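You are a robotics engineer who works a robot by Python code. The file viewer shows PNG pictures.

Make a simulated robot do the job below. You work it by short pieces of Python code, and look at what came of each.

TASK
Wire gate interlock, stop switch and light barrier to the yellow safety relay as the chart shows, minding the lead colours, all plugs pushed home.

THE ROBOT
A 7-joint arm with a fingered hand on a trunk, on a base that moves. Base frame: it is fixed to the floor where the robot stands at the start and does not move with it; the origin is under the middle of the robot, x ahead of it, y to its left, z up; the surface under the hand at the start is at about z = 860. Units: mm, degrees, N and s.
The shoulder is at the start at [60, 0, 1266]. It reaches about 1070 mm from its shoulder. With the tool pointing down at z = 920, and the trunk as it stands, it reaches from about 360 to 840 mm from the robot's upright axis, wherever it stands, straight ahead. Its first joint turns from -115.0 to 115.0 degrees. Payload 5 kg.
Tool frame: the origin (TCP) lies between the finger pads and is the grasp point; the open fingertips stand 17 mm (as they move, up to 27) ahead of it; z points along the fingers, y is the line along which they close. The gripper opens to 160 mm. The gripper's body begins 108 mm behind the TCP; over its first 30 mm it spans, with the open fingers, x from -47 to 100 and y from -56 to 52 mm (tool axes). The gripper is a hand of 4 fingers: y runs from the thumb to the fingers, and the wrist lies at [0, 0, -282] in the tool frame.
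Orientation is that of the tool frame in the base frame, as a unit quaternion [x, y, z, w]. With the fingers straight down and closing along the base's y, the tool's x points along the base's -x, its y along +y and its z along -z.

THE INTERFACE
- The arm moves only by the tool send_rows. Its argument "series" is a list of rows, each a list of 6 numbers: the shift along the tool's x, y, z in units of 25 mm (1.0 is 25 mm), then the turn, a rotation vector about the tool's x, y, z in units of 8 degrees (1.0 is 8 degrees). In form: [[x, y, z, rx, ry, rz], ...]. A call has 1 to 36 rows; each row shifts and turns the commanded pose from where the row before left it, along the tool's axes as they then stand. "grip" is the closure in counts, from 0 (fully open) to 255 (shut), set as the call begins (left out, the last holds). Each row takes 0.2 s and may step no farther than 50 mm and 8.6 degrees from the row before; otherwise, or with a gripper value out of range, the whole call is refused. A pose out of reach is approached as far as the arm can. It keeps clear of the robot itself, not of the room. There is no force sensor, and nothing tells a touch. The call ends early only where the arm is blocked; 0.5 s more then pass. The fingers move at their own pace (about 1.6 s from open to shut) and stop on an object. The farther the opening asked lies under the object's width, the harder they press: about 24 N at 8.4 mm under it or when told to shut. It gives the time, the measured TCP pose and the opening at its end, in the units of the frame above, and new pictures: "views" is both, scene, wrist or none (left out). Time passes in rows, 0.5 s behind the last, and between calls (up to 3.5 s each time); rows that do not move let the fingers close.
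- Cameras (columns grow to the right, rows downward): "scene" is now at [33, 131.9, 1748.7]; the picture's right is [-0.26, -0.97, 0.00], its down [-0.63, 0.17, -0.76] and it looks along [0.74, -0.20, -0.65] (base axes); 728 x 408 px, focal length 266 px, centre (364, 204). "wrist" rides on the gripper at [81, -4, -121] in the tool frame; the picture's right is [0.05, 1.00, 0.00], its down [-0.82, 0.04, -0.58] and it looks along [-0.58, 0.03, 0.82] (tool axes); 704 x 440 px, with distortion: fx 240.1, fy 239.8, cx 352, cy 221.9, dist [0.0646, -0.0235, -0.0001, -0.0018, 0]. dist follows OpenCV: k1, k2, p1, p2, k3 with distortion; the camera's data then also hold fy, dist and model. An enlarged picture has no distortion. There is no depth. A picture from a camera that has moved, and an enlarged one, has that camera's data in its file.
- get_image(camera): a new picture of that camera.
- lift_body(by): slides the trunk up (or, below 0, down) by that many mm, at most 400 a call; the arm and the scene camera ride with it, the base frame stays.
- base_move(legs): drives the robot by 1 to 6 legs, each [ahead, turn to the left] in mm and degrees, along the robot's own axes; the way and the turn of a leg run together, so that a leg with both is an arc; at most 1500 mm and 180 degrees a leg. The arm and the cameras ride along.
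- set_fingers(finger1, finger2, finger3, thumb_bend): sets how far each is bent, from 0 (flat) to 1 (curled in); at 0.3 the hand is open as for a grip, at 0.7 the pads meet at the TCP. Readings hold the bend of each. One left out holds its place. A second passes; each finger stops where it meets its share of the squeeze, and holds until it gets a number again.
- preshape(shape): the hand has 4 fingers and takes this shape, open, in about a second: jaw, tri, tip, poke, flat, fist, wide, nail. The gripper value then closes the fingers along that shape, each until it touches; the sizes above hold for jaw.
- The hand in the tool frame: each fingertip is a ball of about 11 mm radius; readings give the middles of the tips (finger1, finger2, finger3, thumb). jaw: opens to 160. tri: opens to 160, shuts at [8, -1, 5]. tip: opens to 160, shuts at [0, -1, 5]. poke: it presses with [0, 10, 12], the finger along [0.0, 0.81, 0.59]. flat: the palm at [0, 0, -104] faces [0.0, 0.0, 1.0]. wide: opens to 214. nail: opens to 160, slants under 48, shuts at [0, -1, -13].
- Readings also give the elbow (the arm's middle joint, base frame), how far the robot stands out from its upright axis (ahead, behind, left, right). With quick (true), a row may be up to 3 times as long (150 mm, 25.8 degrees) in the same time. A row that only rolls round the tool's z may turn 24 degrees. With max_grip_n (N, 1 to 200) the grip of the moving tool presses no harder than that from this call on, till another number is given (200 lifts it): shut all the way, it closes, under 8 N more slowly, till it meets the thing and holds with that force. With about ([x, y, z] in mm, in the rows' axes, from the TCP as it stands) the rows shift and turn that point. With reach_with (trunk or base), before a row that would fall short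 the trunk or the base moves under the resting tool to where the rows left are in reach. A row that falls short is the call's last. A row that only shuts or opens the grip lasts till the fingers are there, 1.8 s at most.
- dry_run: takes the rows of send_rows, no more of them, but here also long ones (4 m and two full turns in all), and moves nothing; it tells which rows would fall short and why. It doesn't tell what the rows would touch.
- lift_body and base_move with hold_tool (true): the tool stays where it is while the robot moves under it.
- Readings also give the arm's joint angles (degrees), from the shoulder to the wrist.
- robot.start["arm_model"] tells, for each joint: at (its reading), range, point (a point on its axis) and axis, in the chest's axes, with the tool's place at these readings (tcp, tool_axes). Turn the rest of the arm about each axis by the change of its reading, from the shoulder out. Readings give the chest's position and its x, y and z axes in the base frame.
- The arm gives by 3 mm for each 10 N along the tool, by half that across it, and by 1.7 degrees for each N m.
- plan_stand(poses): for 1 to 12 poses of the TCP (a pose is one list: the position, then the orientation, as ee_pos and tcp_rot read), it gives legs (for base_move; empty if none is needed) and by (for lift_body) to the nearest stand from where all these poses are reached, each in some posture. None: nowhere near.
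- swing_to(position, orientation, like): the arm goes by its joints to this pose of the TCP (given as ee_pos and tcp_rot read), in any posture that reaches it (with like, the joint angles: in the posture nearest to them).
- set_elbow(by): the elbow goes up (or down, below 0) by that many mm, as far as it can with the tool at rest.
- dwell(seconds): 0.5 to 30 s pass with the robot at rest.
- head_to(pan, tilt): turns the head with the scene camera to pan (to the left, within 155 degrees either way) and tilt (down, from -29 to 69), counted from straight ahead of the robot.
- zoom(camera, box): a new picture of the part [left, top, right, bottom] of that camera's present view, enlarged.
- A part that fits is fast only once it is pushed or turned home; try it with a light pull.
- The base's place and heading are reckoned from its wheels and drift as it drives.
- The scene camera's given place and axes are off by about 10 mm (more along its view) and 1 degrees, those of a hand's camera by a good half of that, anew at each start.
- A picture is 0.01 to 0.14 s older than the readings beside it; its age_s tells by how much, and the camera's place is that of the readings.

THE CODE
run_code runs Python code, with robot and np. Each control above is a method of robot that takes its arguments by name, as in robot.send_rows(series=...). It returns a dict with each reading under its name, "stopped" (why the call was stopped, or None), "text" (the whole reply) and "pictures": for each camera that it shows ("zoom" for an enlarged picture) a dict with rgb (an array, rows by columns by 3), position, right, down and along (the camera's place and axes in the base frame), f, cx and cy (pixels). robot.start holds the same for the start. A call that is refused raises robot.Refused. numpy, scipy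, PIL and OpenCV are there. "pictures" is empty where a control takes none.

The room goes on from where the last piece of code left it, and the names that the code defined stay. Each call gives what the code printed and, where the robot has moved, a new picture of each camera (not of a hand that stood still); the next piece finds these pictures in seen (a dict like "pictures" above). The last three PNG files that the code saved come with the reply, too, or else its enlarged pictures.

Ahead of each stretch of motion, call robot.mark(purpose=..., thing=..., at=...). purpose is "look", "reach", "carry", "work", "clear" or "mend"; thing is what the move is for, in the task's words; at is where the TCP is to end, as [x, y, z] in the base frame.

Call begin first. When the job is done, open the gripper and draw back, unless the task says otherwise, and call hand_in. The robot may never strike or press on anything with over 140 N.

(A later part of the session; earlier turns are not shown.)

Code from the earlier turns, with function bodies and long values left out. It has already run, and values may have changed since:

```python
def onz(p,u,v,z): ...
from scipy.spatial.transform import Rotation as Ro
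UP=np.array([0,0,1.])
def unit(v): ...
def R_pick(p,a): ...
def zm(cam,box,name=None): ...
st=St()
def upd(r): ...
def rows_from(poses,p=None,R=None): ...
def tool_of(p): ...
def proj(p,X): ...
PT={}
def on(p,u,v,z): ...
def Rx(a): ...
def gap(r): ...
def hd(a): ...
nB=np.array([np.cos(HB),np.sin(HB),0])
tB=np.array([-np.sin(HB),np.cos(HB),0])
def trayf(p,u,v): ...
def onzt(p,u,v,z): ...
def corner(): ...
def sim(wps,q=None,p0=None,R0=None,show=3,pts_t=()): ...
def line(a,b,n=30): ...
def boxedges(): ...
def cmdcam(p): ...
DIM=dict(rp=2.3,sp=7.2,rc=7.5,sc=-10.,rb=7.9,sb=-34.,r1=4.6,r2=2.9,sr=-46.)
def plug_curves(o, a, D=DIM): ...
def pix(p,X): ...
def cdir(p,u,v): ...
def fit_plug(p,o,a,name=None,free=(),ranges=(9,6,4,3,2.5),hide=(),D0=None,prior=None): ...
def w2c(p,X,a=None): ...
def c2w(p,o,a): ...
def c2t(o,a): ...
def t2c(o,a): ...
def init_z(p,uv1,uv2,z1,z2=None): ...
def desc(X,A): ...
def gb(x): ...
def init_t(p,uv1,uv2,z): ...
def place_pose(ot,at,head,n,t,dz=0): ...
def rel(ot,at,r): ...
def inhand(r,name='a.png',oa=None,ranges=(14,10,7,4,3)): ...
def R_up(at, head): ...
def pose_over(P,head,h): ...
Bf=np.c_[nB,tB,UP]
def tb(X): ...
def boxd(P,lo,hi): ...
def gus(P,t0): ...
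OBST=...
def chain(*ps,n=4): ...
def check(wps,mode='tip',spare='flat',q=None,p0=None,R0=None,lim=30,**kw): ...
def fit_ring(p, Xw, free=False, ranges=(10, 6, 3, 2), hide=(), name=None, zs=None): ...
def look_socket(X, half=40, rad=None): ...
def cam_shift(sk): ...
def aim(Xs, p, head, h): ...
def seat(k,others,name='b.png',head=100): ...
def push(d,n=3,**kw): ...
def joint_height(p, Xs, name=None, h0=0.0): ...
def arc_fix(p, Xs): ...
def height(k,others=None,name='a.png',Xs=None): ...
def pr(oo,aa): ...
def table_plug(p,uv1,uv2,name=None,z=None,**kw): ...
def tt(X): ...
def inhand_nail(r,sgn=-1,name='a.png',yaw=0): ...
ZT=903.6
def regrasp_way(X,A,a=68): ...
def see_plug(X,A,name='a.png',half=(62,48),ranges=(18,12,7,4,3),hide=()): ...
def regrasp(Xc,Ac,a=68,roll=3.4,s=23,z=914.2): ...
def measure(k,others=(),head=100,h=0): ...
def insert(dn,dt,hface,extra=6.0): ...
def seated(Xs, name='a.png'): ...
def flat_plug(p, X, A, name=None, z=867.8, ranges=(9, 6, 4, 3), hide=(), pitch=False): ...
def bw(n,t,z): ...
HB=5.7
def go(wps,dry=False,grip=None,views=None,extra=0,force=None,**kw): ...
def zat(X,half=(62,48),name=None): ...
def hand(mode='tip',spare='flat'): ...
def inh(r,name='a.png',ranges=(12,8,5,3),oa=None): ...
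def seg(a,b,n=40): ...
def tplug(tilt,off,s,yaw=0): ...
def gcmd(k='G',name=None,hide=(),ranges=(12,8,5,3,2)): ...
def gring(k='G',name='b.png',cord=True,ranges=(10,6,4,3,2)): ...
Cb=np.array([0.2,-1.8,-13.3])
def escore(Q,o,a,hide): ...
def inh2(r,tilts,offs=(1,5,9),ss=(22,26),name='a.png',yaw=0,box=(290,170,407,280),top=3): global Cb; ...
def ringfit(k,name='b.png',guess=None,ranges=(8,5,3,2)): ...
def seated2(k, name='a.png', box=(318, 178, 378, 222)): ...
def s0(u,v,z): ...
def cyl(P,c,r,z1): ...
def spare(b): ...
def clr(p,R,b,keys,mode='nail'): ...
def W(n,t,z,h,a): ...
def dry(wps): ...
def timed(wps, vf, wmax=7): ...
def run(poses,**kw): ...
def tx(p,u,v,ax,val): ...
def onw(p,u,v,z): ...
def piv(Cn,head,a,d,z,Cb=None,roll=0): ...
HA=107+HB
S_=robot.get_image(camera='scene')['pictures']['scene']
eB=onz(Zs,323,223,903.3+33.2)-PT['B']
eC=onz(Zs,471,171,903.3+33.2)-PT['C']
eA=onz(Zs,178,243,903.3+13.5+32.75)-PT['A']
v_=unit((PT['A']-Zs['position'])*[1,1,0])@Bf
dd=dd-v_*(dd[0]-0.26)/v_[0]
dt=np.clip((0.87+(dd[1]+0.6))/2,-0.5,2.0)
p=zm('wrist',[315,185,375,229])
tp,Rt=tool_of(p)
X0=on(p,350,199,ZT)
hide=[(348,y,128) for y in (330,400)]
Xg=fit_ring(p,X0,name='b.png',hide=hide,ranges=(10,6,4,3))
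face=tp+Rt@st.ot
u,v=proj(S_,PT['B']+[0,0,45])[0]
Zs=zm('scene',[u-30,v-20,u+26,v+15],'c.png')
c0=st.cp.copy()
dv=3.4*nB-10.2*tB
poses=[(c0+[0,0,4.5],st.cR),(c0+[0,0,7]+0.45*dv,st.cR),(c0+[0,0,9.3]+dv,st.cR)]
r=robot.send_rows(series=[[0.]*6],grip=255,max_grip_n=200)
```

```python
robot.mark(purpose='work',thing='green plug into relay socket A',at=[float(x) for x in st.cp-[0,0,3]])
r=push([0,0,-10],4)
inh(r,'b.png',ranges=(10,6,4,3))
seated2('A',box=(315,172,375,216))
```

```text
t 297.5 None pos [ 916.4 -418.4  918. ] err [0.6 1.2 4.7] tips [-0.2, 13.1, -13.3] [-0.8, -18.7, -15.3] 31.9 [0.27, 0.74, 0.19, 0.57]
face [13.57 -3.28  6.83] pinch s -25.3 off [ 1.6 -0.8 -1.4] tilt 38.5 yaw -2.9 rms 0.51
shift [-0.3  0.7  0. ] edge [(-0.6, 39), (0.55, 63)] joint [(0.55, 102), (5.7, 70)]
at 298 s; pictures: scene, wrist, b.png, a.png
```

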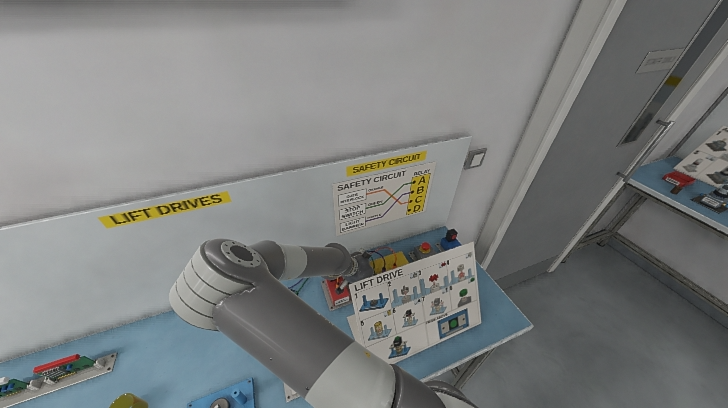

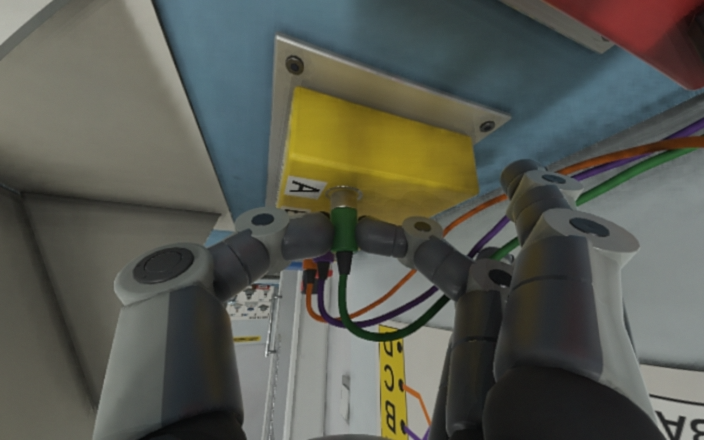

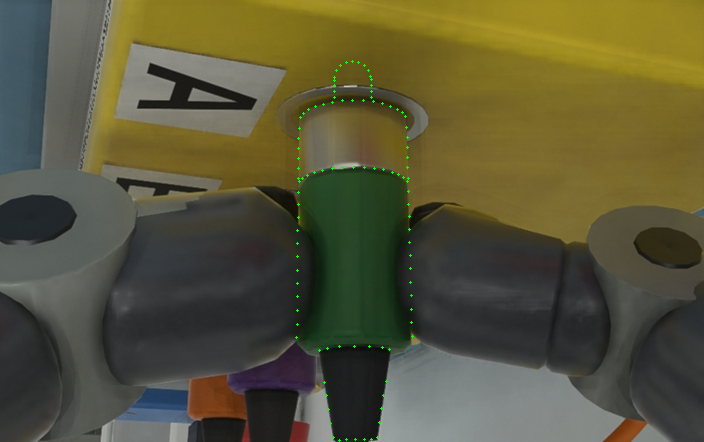

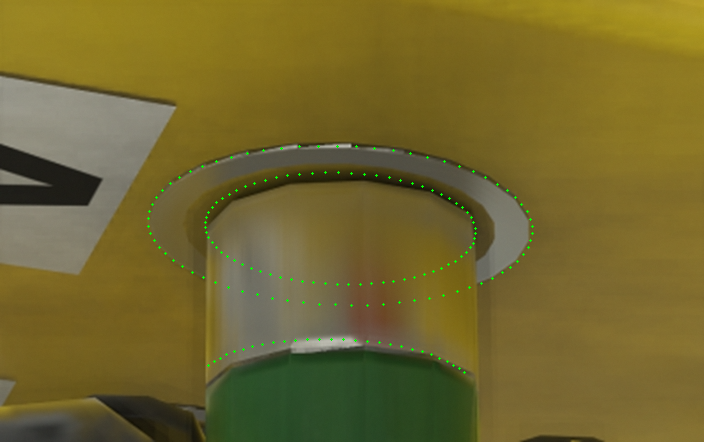

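```python
r=push([0,0,8.8],3)
seated2('A',box=(315,172,375,216))
```

```text
t 298.4 None pos [ 918.1 -419.   920.8] err [ 2.3  0.6 -1.3] tips [-0.1, 13.3, -12.2] [-0.7, -18.7, -13.6] 32.0 [0.27, 0.73, 0.19, 0.57]
shift [-2.2  2.9  0. ] edge [(-0.65, 35), (0.7, 44)] joint [(-0.1, 46), (0.6, 77)]
at 298 s; pictures: scene, wrist, a.png
```

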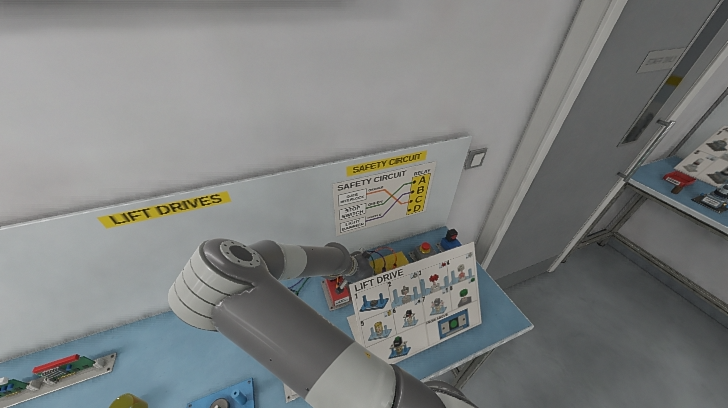

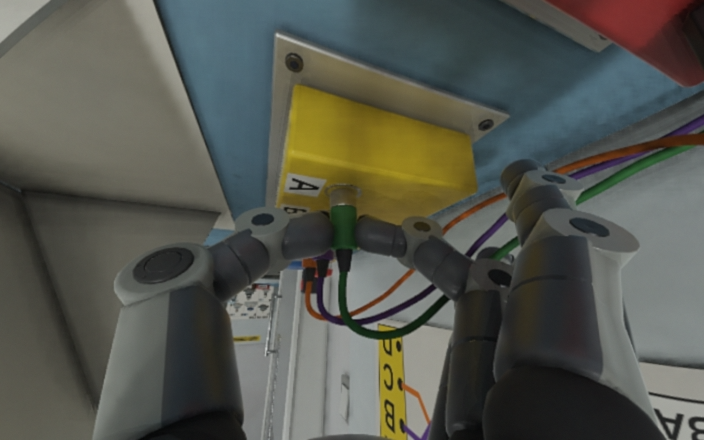

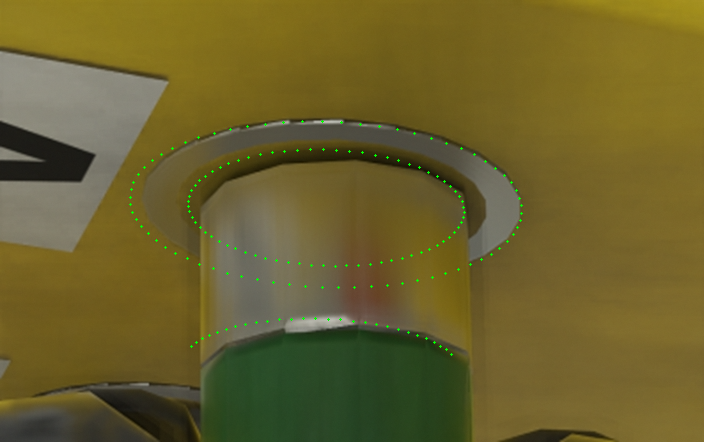

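```python
robot.mark(purpose='clear',thing='green plug in relay socket A',at=[float(x) for x in st.cp-80*st.cR[:,2]+[0,0,25]])
r=push([0,0,-1.8],1,grip=214)
r=robot.send_rows(series=[[0.]*6]);upd(r);print(r['fingertips'],gap(r))
zt=st.cR[:,2]
wps=[(st.cp-25*zt+[0,0,5],st.cR),(st.cp-70*zt+[0,0,45],R_pick(hd(HA),-28)),W(-15,20,1065,105,-8),W(-10,190,1010,100,0)]
check(wps,'nail','flat',lim=30)
r=go(wps,vmax=30)
Z1=zat(bw(35,200,865),(110,75),'a.png')
S_=robot.get_image(camera='scene')['pictures']['scene'];u,v=proj(S_,bw(20,30,880))[0]
Zs=zm('scene',[u-85,v-50,u+85,v+45],'b.png')
```

```text
t 299.0 None pos [ 918.6 -418.8  919.9] err [ 2.8  0.8 -0.4] tips [0.1, 18.2, -13.0] [-0.1, -22.4, -13.5] 40.6 [0.1, 0.72, 0.09, 0.55]
[[29.7, 124.6, -15.5], [0.3, 23.7, -11.8], [-29.4, 121.6, -12.5], [-0.6, -26.0, -14.8]] 49.8
14 rows; ik err 0.0 q end [-61.  41. -41. 106.  21.  55. -30.] min|q6| 15.0 {'board': (25, 6, [0.0, -72.0, -50.0]), 'panel': (29, 0, [-30.0, 124.0, -14.0]), 'relay': (29, 0, [0.0, -26.0, -14.0]), 'gatekey': (27, 0, [30.0, 84.0, -66.0]), 'plugs': (26, 0, [85.0, -4.0, -122.0])}
t 303.4 pos [ 872.5  -89.9 1009.8] err [ 2.7  0.7 -0.2] rot err [-0.   0.  -0.1] q [-61.4  41.4 -41.5 105.3  21.7  55.5 -30.6] 
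 bend [0.01, 0.69, 0.05, 0.54] tips [[29.7, 124.6, -15.5], [0.3, 23.7, -11.8], [-30.2, 119.1, -10.2], [-0.6, -26.0, -14.8]] gap 49.8 elbow [562.7, -110.8, 1530.9]
at 303 s; pictures: scene, wrist, a.png, b.png
```

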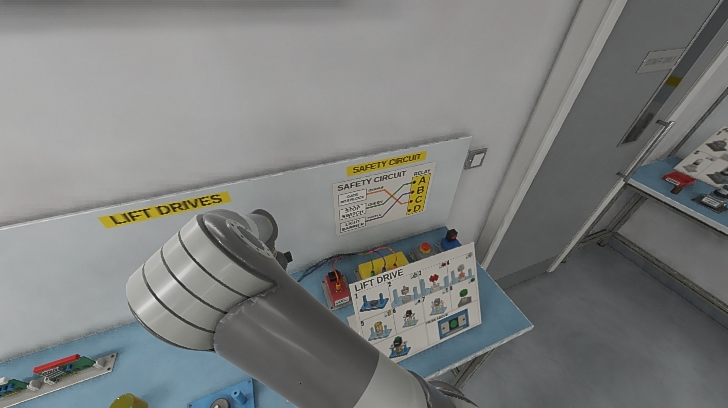

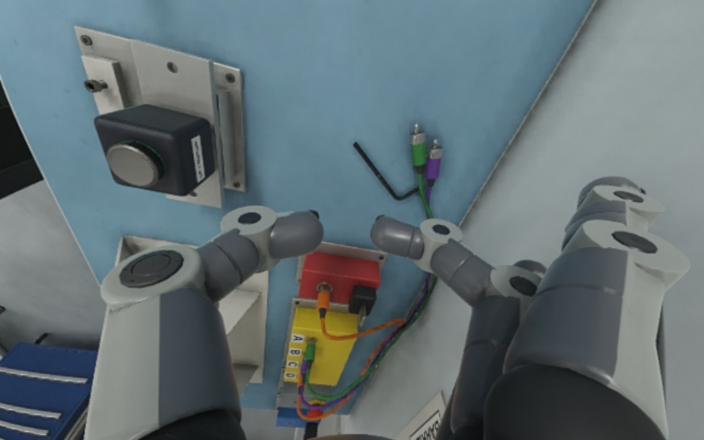

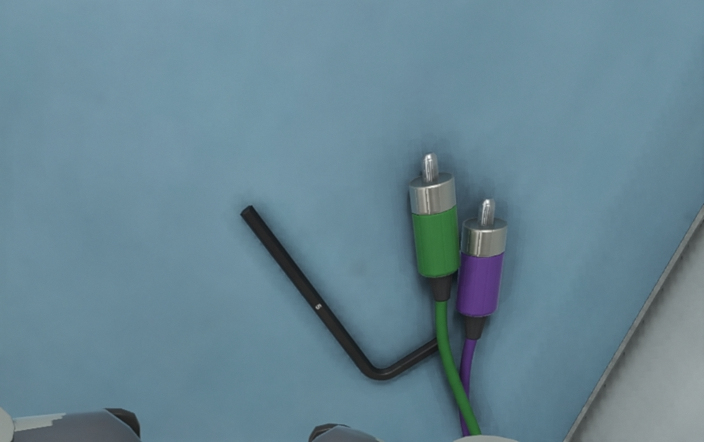

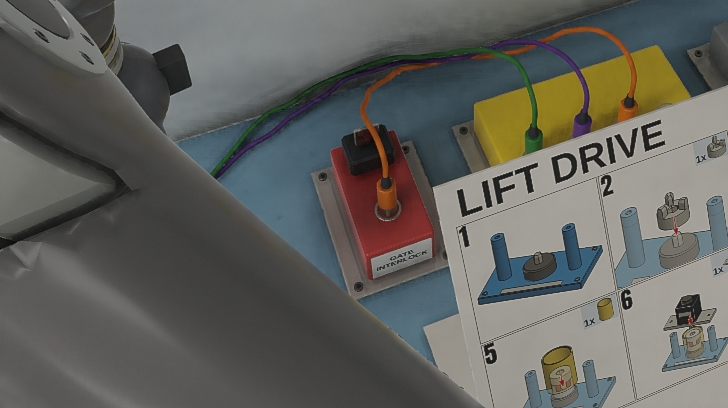

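```python
Z2=zm('wrist',[345,112,465,218],'c.png')
def fp(p,uv1,uv2,name=None,hide=()):
    a_=on(p,*uv1,867.8);b_=on(p,*uv2,867.8);A0=unit(a_-b_);return flat_plug(p,a_-6.8*A0,A0,name,ranges=(10,7,5,3),hide=hide)
XG,AG=fp(Z1,(429,160),(442,299),'a.png');XP,AP=fp(Z1,(488,205),(472,338),'b.png')
K=[on(Z1,246,211,863),on(Z1,376,381,863),on(Z1,440,345,863)];print([gb(k) for k in K])
print('cords',[gb(on(Z1,u,v,863)) for u,v in ((443,340),(455,380),(476,432),(468,370),(463,430))],'panel',gb(on(Z1,700,208,860)),gb(on(Z1,565,436,860)))
```

```text
face [932.9 -54.1 867.8] head 121.7 up 0.0 rms 0.68 face [ 56.4 220.  867.8] pinch [ 66.1 200.2 867.8]
face [958.8 -61.9 867.8] head 113.5 up 0.0 rms 0.62 face [ 81.3 209.7 867.8] pinch [ 88.1 188.7 867.8]
[array([ -3.8, 192.9, 863. ]), array([ 66.4, 135.6, 863. ]), array([ 86.4, 157.6, 863. ])]
cords [array([ 86.7, 160. , 863. ]), array([ 98.8, 143.6, 863. ]), array([118.3, 120.9, 863. ]), array([102.3, 149.3, 863. ]), array([112.3, 120.6, 863. ])] panel [159.9 230.9 860. ] [159.9 126.2 860. ]
at 303 s; pictures: c.png, a.png, b.png
```

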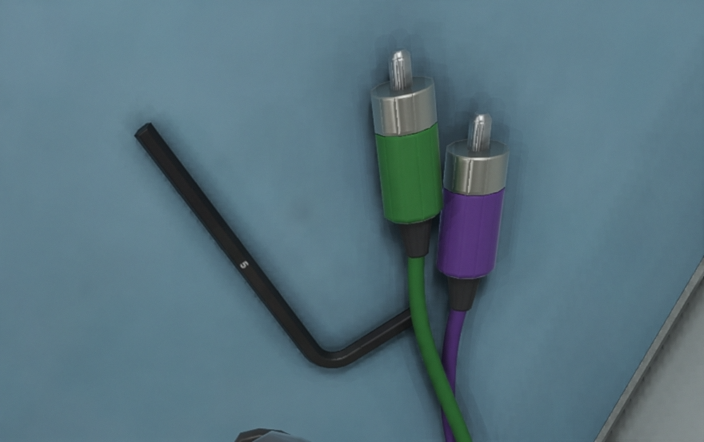

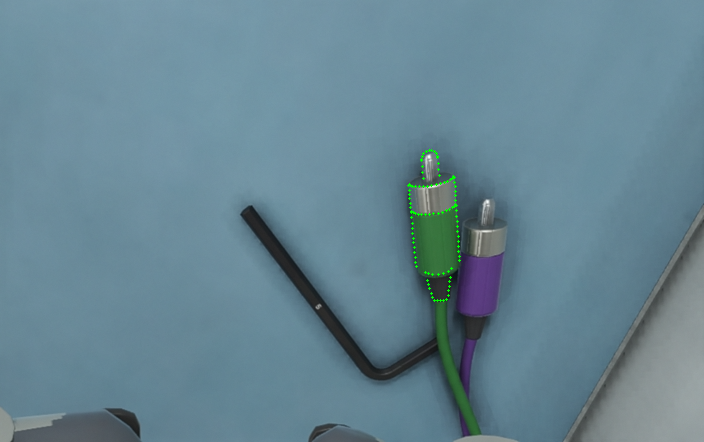

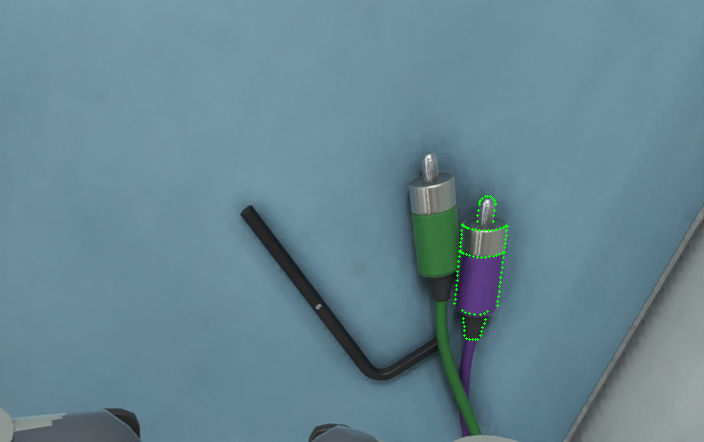

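```python
OBST['panel']=lambda P:160.5-P[:,0]
tp,Rt=tool_of(Z1);off=tp-st.cp;print(off.round(1));off[2]=0
HH=154;Rn=R_pick(hd(HH+HB),0)@Rx(-2.5);yG=np.cross(-UP,AG)
ball=XG-0.5*AG+20*yG-off
pg=ball-Rn@np.array([0,25.7,-11]);pg[2]=862
print(gb(pg),clr(pg,Rn,0,('panel','table')),'thumb',gb(pg+Rn@np.array([0,-28,-14.5])))
wps=[(pg+[0,0,60]-14*nB,R_pick(hd(HH-6+HB),0)@Rx(-2)),(pg+[0,0,24]-1.5*nB,Rn)]
check(wps,'nail','flat',lim=20)
robot.mark(purpose='reach',thing='loose plug of the green lead',at=[float(x) for x in pg])
r=go(wps,grip=206,vmax=22,wmax=7)
Z1=zat(XG-18*AG+8*yG,(75,52))
XG2,AG2=flat_plug(Z1,XG,AG,'a.png',ranges=(14,9,6,4,3));tp,Rt=tool_of(Z1)
XGc=st.cp+st.cR@Rt.T@(XG2-tp);print('by command',gb(XGc),'was',gb(XG-off))
```

```text
[1.2 1.  1. ]
[ 62.3 204.8 862. ] {'panel': 5.7, 'table': 2.9} thumb [ 49.7 179.1 875.3]
10 rows; ik err 0.0 q end [-42.  55. -20.  91.  19.  43. -77.] min|q6| 43.0 {'panel': (7, 9, [-30.0, 124.0, -14.0])}
t 306.0 pos [940.6 -68.9 885.6] err [ 1.8 -0.1 -0.4] rot err [0.23 0.29 0.03] q [-41.5  55.5 -19.9  90.8  19.5  43.7 -77.5] 
 bend [0.01, 0.67, 0.05, 0.52] tips [[29.7, 124.6, -15.5], [0.1, 26.3, -12.5], [-30.2, 119.1, -10.2], [0.0, -27.7, -13.8]] gap 54.0 elbow [667.1, -130.6, 1451.8]
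face [933.9 -54.3 867.8] head 123.0 up 0.0 rms 0.64 face [ 57.4 219.7 867.8] pinch [ 67.4 200.2 867.8]
by command [ 57.6 220.2 866.9] was [ 55.1 219.1 867.8]
at 306 s; pictures: scene, wrist, a.png
```

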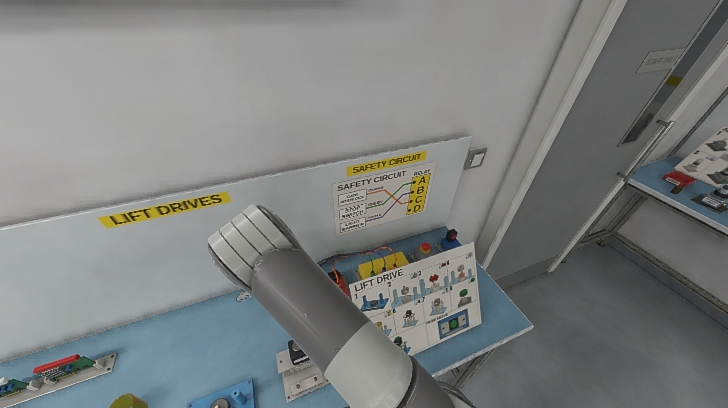

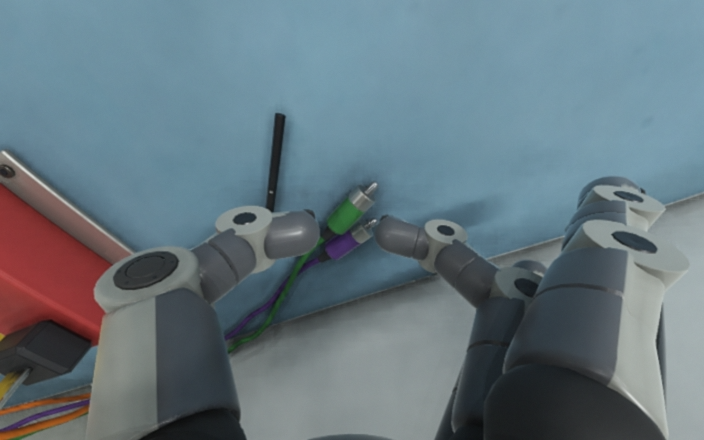

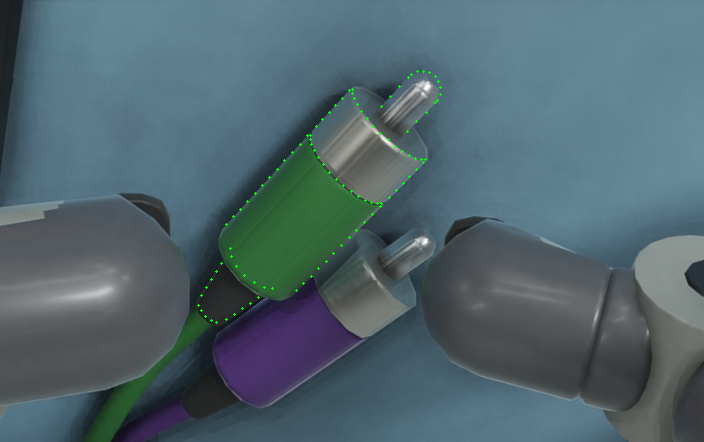

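```python
def bc(p,X):
    tp,Rt=tool_of(p);return st.cp+st.cR@Rt.T@(X-tp)
Z3=zm('wrist',[520,170,704,285],'b.png')
W_=seen['wrist']
print([gb(bc(W_,onw(W_,u,v,860.9))) for u,v in ((700,194),(545,243),(330,302))])
print('purple pin',gb(bc(Z1,on(Z1,424,243,868.7))))
XG2,AG2=flat_plug(Z1,XG,AG,None,z=868.5);XGc=bc(Z1,XG2);print(gb(XGc))
```

```text
[array([160.3, 435.3, 859.7]), array([161.7, 332. , 860.1]), array([154.2, 146.9, 860.8])]
purple pin [ 80.1 217.3 867.9]
face [933.5 -54.2 868.5] head 123.1 up 0.0 rms 0.53 face [ 57.  219.8 868.5] pinch [ 67.1 200.3 868.5]
[ 57.2 220.3 867.6]
at 306 s; pictures: b.png
```

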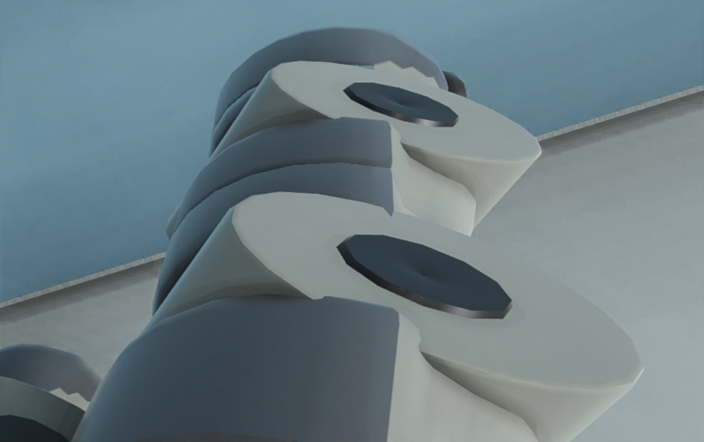

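```python
yG=np.cross(-UP,AG2);ball=XGc-0.3*AG2+19.7*yG
pg=ball-Rn@np.array([0,26.3,-12.5]);pg[2]=862
print(gb(pg),clr(pg,Rn,0.15,('panel','table')))
Rn2=R_pick(hd(HH-2+HB),0)@Rx(-2.5);p2=pg+13*hd(250+HB)
r=go([(pg+[0,0,8],Rn),(pg,Rn)],vmax=9)
r=go([(p2,Rn2)],vmax=4.5)
Z1=zat(XG-18*AG-5*yG,(75,52),'b.png')
A0=hd(132+HB);X0=XG2-55*AG2+55*A0
XG3,AG3=flat_plug(Z1,X0,A0,'a.png',ranges=(30,20,14,9,6,4,3));o,a=w2c(Z1,XG3,AG3);ot,at=c2t(o,a);print(rel(ot,at,r))
```

```text
[ 63.6 206.  862. ] {'panel': 6.3, 'table': 2.9}
t 307.3 pos [945.2 -67.2 863. ] err [3.7 0.2 1. ] rot err [ 0.32  0.16 -0.2 ] q [-40.7  58.3 -18.9  88.9  20.3  42.3 -77.1] 
 bend [0.01, 0.67, 0.05, 0.52] tips [[29.7, 124.6, -15.5], [0.1, 26.3, -12.5], [-30.2, 119.1, -10.2], [0.0, -27.7, -13.8]] gap 54.0 elbow [676.3, -130.8, 1438.1]
t 308.6 pos [939.6 -79.  863.8] err [1.3 1.  1.8] rot err [0.23 0.21 0.05] q [-40.   57.3 -18.8  91.1  21.2  40.9 -76.7] 
 bend [0.01, 0.67, 0.05, 0.52] tips [[29.7, 124.6, -15.5], [0.1, 26.3, -12.5], [-30.2, 119.1, -10.2], [0.0, -27.7, -13.8]] gap 54.0 elbow [677.2, -134.2, 1441.2]
face [925.5 -59.8 867.8] head 130.9 up 0.0 rms 0.76 face [ 48.5 215.1 867.8] pinch [ 61.1 197.1 867.8]
pinch s -23.3 off [ 1.3 -2.  -8.5] tilt 88.2 yaw 26.9
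at 309 s; pictures: scene, wrist, b.png, a.png
```

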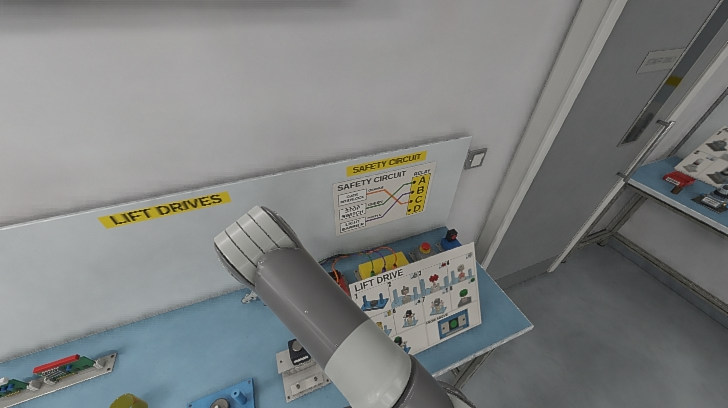

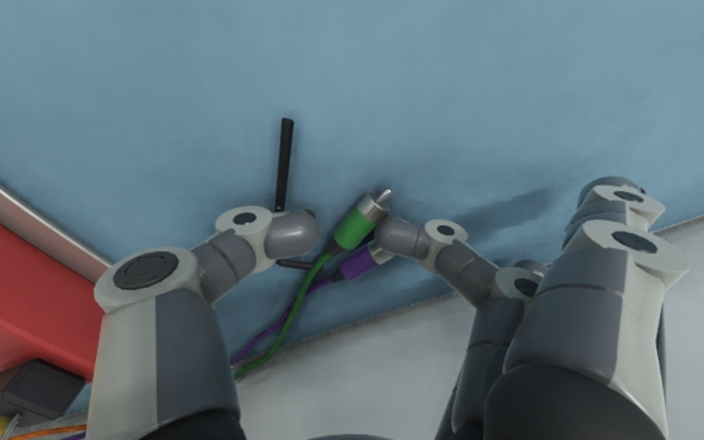

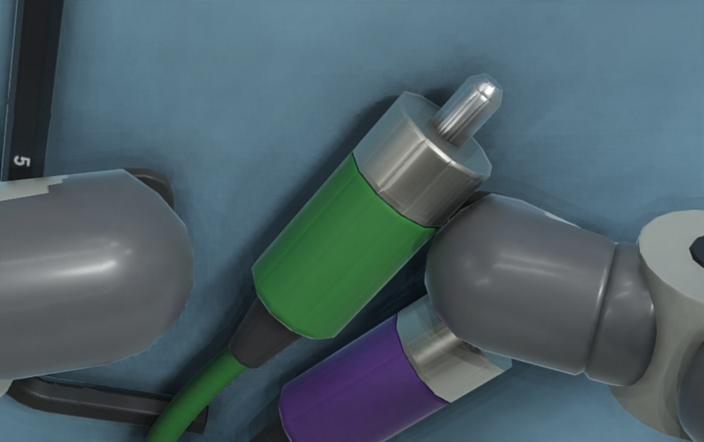

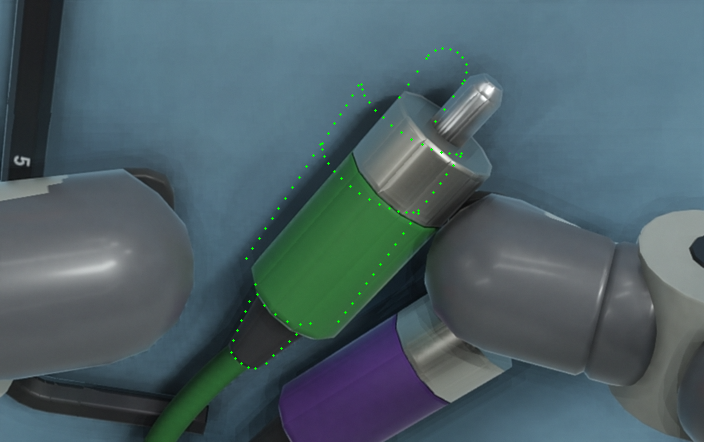

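```python
XG3,AG3=fp(Z1,(484,92),(240,356),'a.png');o,a=w2c(Z1,XG3,AG3);ot,at=c2t(o,a);print(rel(ot,at,r))
tp,Rt=tool_of(Z1);yG=np.cross(-UP,AG3)
for nm,i in (('finger',1),('thumb',3)):
    b=tp+Rt@np.array(r['fingertips'][i]);print(nm,gb(b),'s',((XG3-b)@AG3).round(1),'lat',((b-XG3)@yG).round(1))
print('key',gb(on(Z1,38,20,863)),gb(on(Z1,22,170,863)),gb(on(Z1,205,420,863)),'purple face',gb(on(Z1,478,345,867.8)))
```

```text
face [929.7 -56.6 867.8] head 123.8 up 0.0 rms 0.76 face [ 52.9 217.9 867.8] pinch [ 63.3 198.5 867.8]
pinch s -23.9 off [ 2.9 -3.8 -8.6] tilt 87.7 yaw 33.9
finger [ 72.3 218.4 876.9] s 8.7 lat 17.3
thumb [ 47.1 170.6 875.6] s 39.0 lat -27.4
key [ 18.7 177.9 863. ] [ 35.7 164.  863. ] [ 88.1 163.  863. ] purple face [ 89.  208.9 867.8]
at 309 s; pictures: a.png
```

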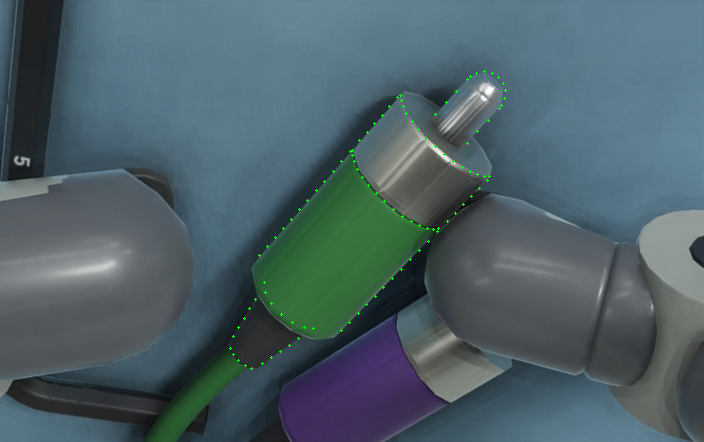

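```python
from PIL import Image
for c in ('scene','wrist'):
    p=robot.get_image(camera=c)['pictures'][c];Image.fromarray(p['rgb']).resize((p['rgb'].shape[1]*2,p['rgb'].shape[0]*2),Image.LANCZOS).save(c+'.png')
print(st.cp,gb(st.cp),st.q,st.r['fingertips'])
```

```text
[938.25897554 -79.98071495 862.        ] [ 59.1 193.7 862. ] [-40.   57.3 -18.8  91.1  21.2  40.9 -76.7] [[29.7, 124.6, -15.5], [0.1, 26.3, -12.5], [-30.2, 119.1, -10.2], [0.0, -27.7, -13.8]]
at 309 s; pictures: scene.png, wrist.png
```

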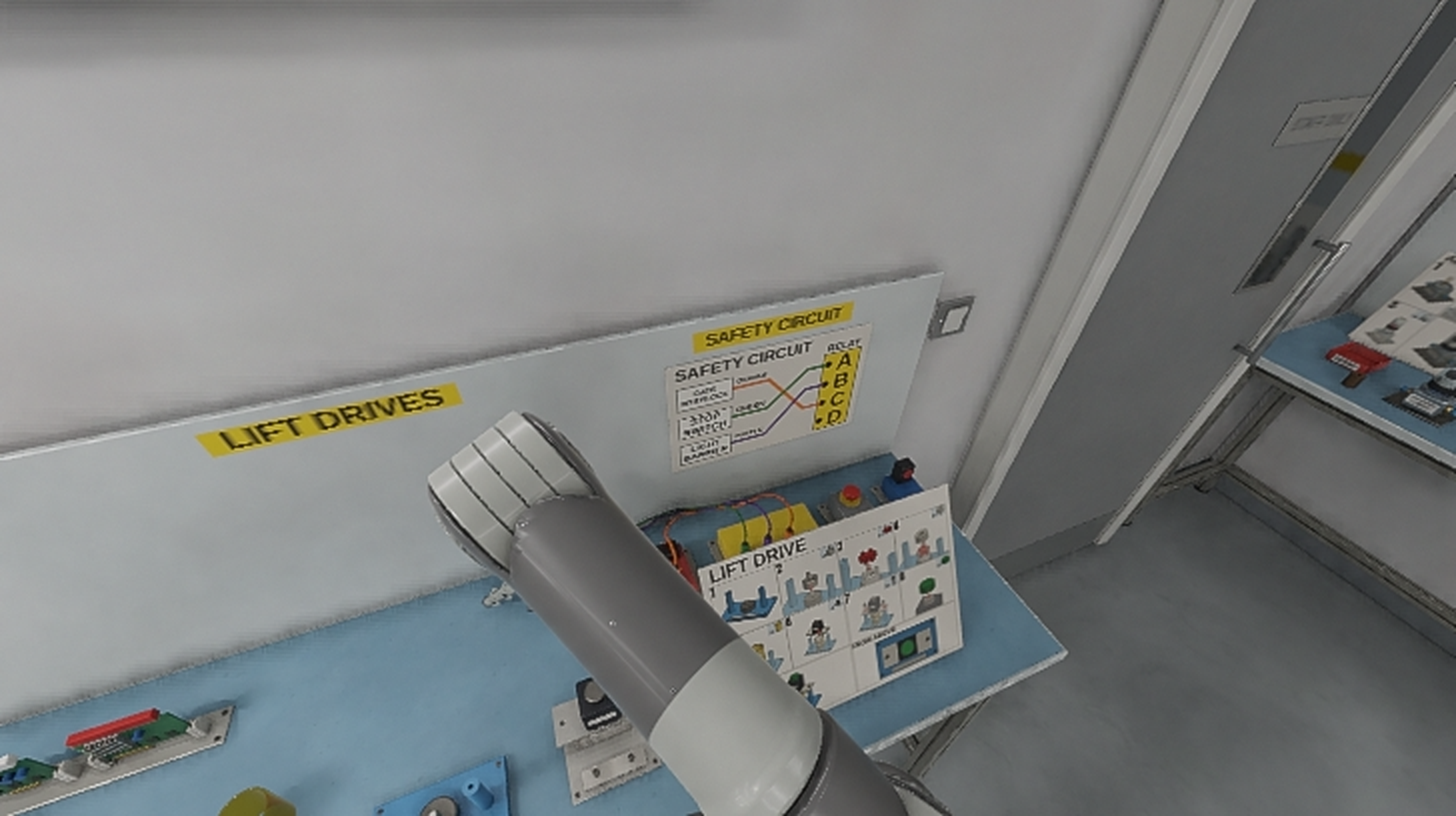

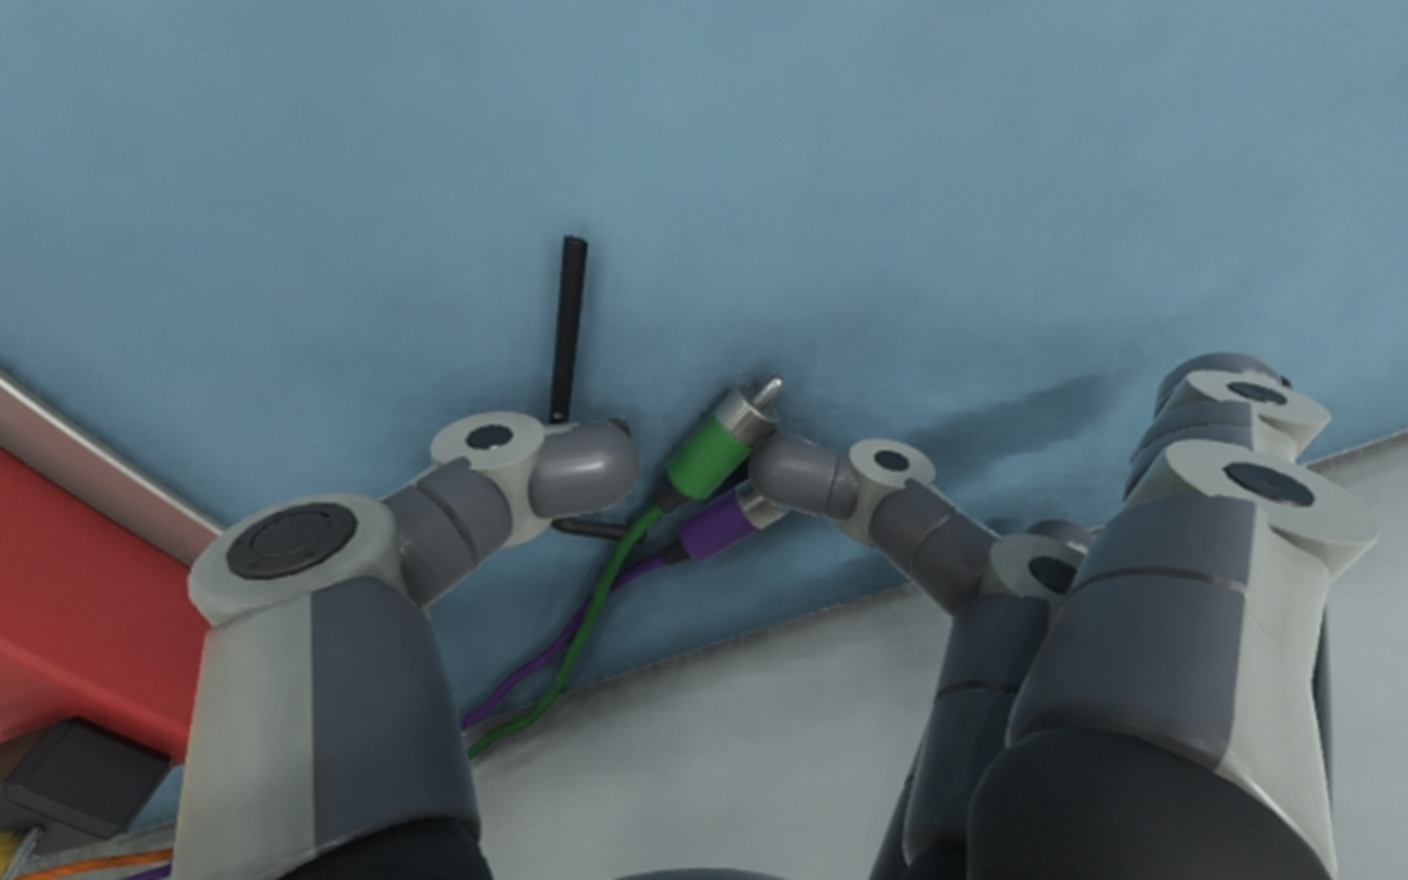

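```python
print(DIM)
robot.mark(purpose='reach',thing='green lead plug',at=[float(x) for x in st.cp+6*hd(152+HB)-[0,0,1]])
r=push(6*hd(152+HB)-[0,0,1.0],3,grip=214,max_grip_n=5)
p=zat(XG3-15*AG3,(75,55),'a.png')
tp,Rt=tool_of(p)
for i in (1,3): print(gb(tp+Rt@np.array(r['fingertips'][i])))
print(gb(tp+Rt@np.array(r['fingertips'][0])),gb(tp+Rt@np.array(r['fingertips'][2])),p['rgb'].shape)
```

```text
{'rp': 2.73, 'sp': 6.8, 'rc': 7.85, 'sc': -9.83, 'rb': 7.87, 'sb': -32.75, 'r1': 5.05, 'r2': 2.95, 'sr': -45.6}
t 309.9 None pos [935.6 -76.9 862.4] err [2.9 0.8 1.4] tips [-0.4, 22.7, -12.1] [-0.2, -26.5, -13.3] 49.2 [0.01, 0.69, 0.02, 0.54]
[ 67.  217.9 874.8]
[ 44.  174.4 873.7]
[ 87.8 321.8 883.2] [140.5 293.5 882.4] (442, 704, 3)
at 310 s; pictures: scene, wrist, a.png
```

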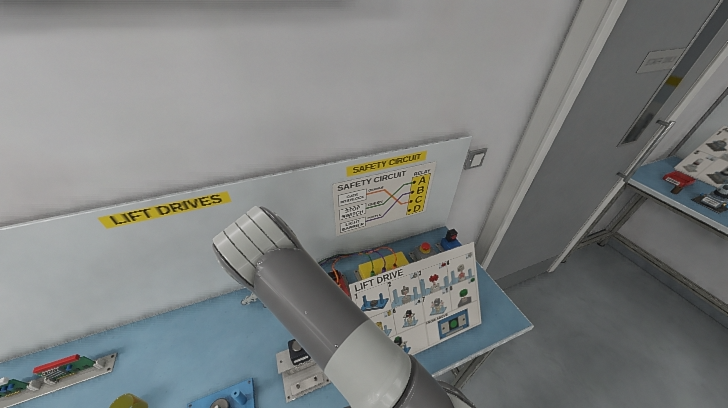

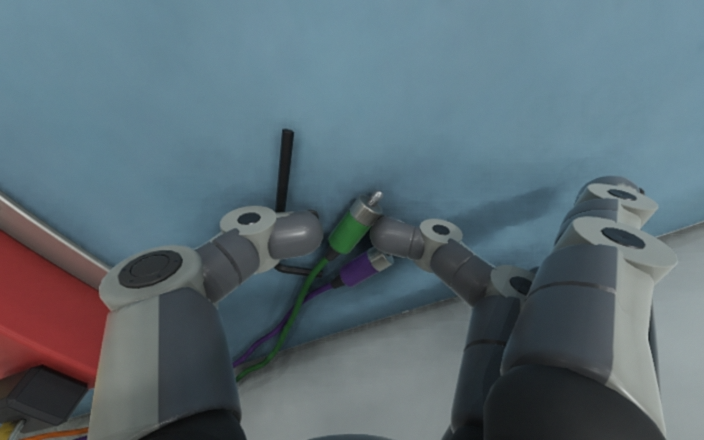

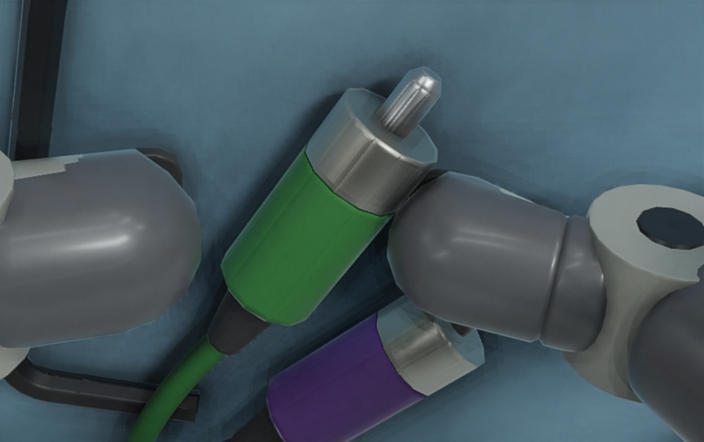

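```python
XG4,AG4=fp(p,(428,72),(222,348),'b.png',hide=[(460,245,80)])
def relp(p,X,A,r):
    tp,Rt=tool_of(p)
    for i in (1,3):
        c=tp+Rt@np.array(r['fingertips'][i]);d=c-X;print('tip',i,'s',round(-d@A,1),'lat',round(d@np.cross(A,UP),1),'z',c[2].round(1))
    print('hand heading',np.degrees(np.arctan2(Rt[1,0],Rt[0,0])).round(1),'plug',np.degrees(np.arctan2(A[1],A[0])).round(1))
relp(p,XG4,AG4,r)
print(robot.dry_run(series=[[0,0,0,0,0,0]])['text'][:400])
```

```text
face [924.4 -58.7 867.8] head 128.0 up 0.0 rms 0.68 face [ 47.4 216.3 867.8] pinch [ 59.2 197.7 867.8]
tip 1 s 9.2 lat 17.4 z 874.8
tip 3 s 33.5 lat -25.4 z 873.7
hand heading 157.9 plug 128.0
every row is in reach
fingertips at the last pose, as now bent (base frame): [[955.0, 49.0, 884.0], [943.0, -57.0, 876.0], [1010.0, 26.0, 883.0], [925.0, -102.0, 875.0]]
at 310 s; pictures: scene, wrist, b.png
```

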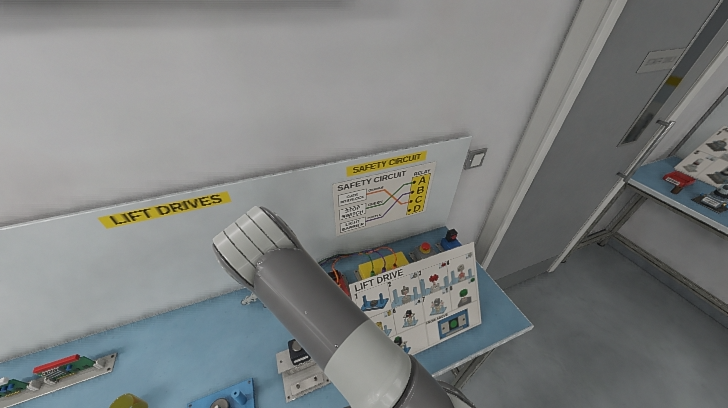

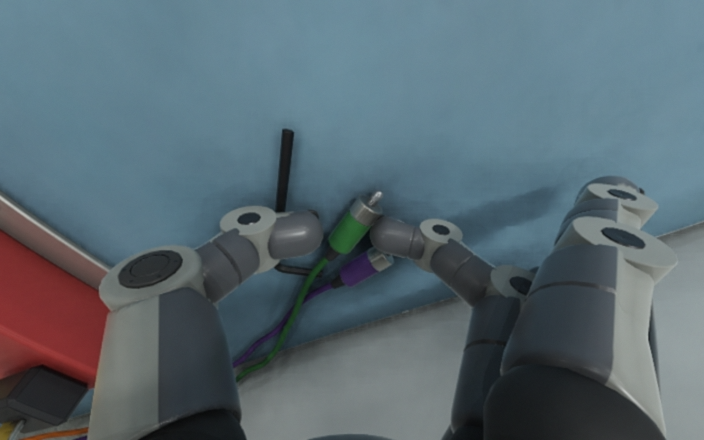

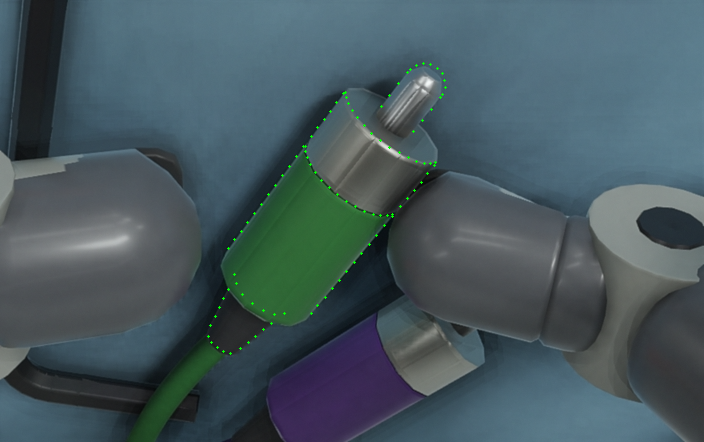

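```python
F2=st.cp+st.cR@np.array(r['fingertips'][1])
Rn=R_pick(hd(148+HB),0)@Rx(-2.5)
print(np.degrees(Ro.from_matrix(Rn@st.cR.T).as_rotvec()))
pn=F2+3.5*hd(165+HB)-Rn@np.array(r['fingertips'][1]);pn[2]=860.4
print(gb(pn),gb(st.cp))
poses=[(st.cp+(pn-st.cp)*k,Ro.from_rotvec(Ro.from_matrix(Rn@st.cR.T).as_rotvec()*k).as_matrix()@st.cR) for k in (1/3,2/3,1)]
r=run(poses,grip=224,max_grip_n=5);print(r['fingertips'])
p=zat(XG4-15*AG4,(75,55),'a.png')
XG5,AG5=flat_plug(p,XG4+4*hd(200),hd(133),'b.png',ranges=(16,10,7,5,3),hide=[(460,245,80),(150,245,80)]);relp(p,XG5,AG5,r)
tp,Rt=tool_of(p);print(gb(tp+Rt@np.array(r['fingertips'][2])))
```

```text
[ 9.49679263e-16 -1.79906460e-17 -4.00000000e+00]
[ 49.1 198.3 860.4] [ 53.8 196.6 861. ]
3 rows t 310.9 pos [930.6 -76.7 862.3] err [ 2.7 -0.2  1.9] q [-42.2  57.2 -20.6  92.8  24.1  40.4 -73.9] gap 43.2
[[29.7, 123.2, -13.1], [-0.1, 20.0, -11.2], [-29.4, 122.9, -13.0], [-0.5, -23.1, -13.5]]
face [919.9 -60.9 867.8] head 130.2 up 0.0 rms 0.87 face [ 42.8 214.6 867.8] pinch [ 55.3 196.4 867.8]
tip 1 s 9.1 lat 15.4 z 873.4
tip 3 s 26.7 lat -24.0 z 873.8
hand heading 153.9 plug 130.2
[139.7 287.6 879.6]
at 311 s; pictures: scene, wrist, a.png, b.png
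```

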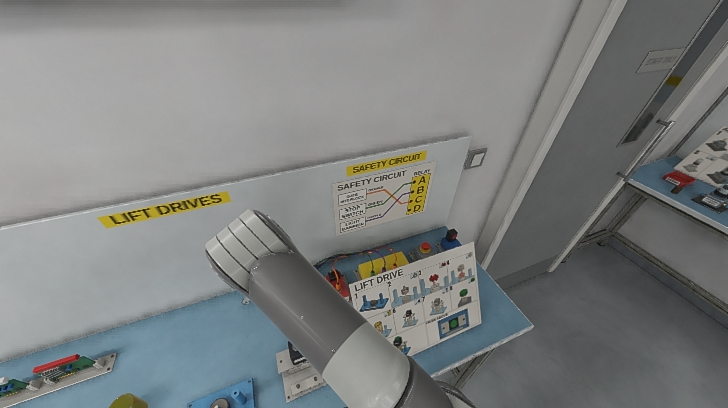

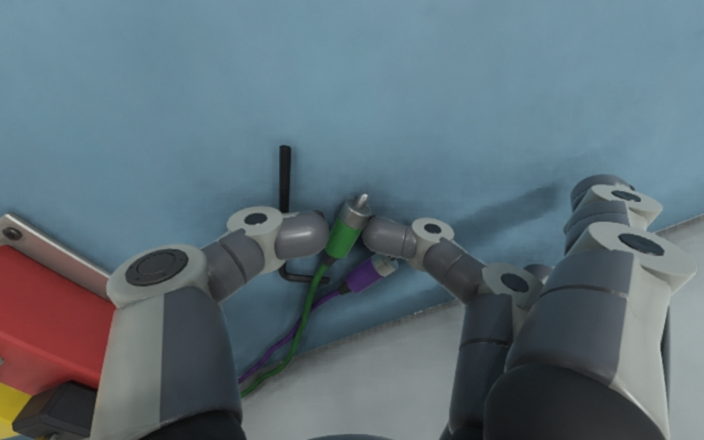

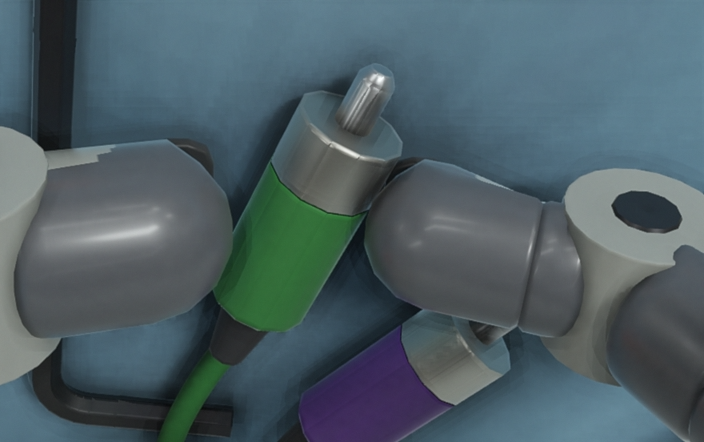

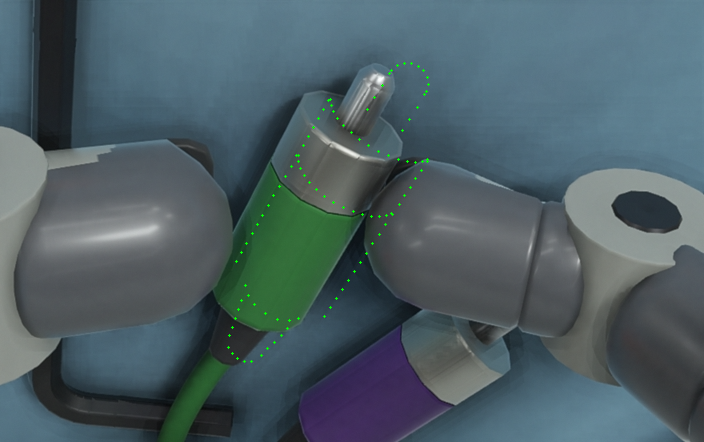

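```python
XG5,AG5=fp(p,(378,70),(226,358),'b.png',hide=[(445,240,82),(150,240,85)]);relp(p,XG5,AG5,r)
```

```text
face [918.1 -64.2 867.8] head 132.0 up 0.0 rms 0.69 face [ 40.6 211.4 867.8] pinch [ 53.6 193.7 867.8]
tip 1 s 8.3 lat 18.7 z 873.4
tip 3 s 24.7 lat -21.2 z 873.8
hand heading 153.9 plug 132.0
at 311 s; pictures: b.png
```

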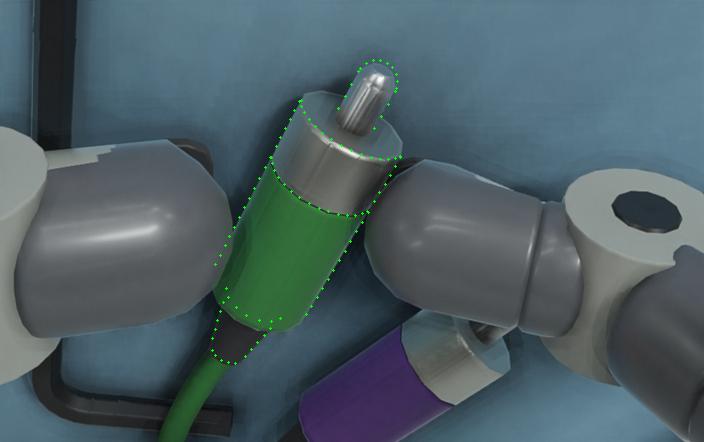

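```python
poses=[(st.cp-2.8*AG5*k,st.cR) for k in (0.6,1,1,1,1,1)]
r=run(poses,grip=255,max_grip_n=5);print(r['fingertips'],r['bend'])
p=zat(XG5-15*AG5,(75,55),'a.png')
```

```text
6 rows t 312.6 pos [932.9 -77.2 861.1] err [3.2 1.4 0.7] q [-41.6  57.1 -20.2  92.7  24.3  40.  -74.4] gap 34.5
[[30.2, 105.9, -1.8], [-0.1, 15.3, -11.9], [-30.4, 106.5, -2.3], [0.4, -19.1, -14.0]] [0.17, 0.73, 0.17, 0.58]
at 313 s; pictures: scene, wrist, a.png
```

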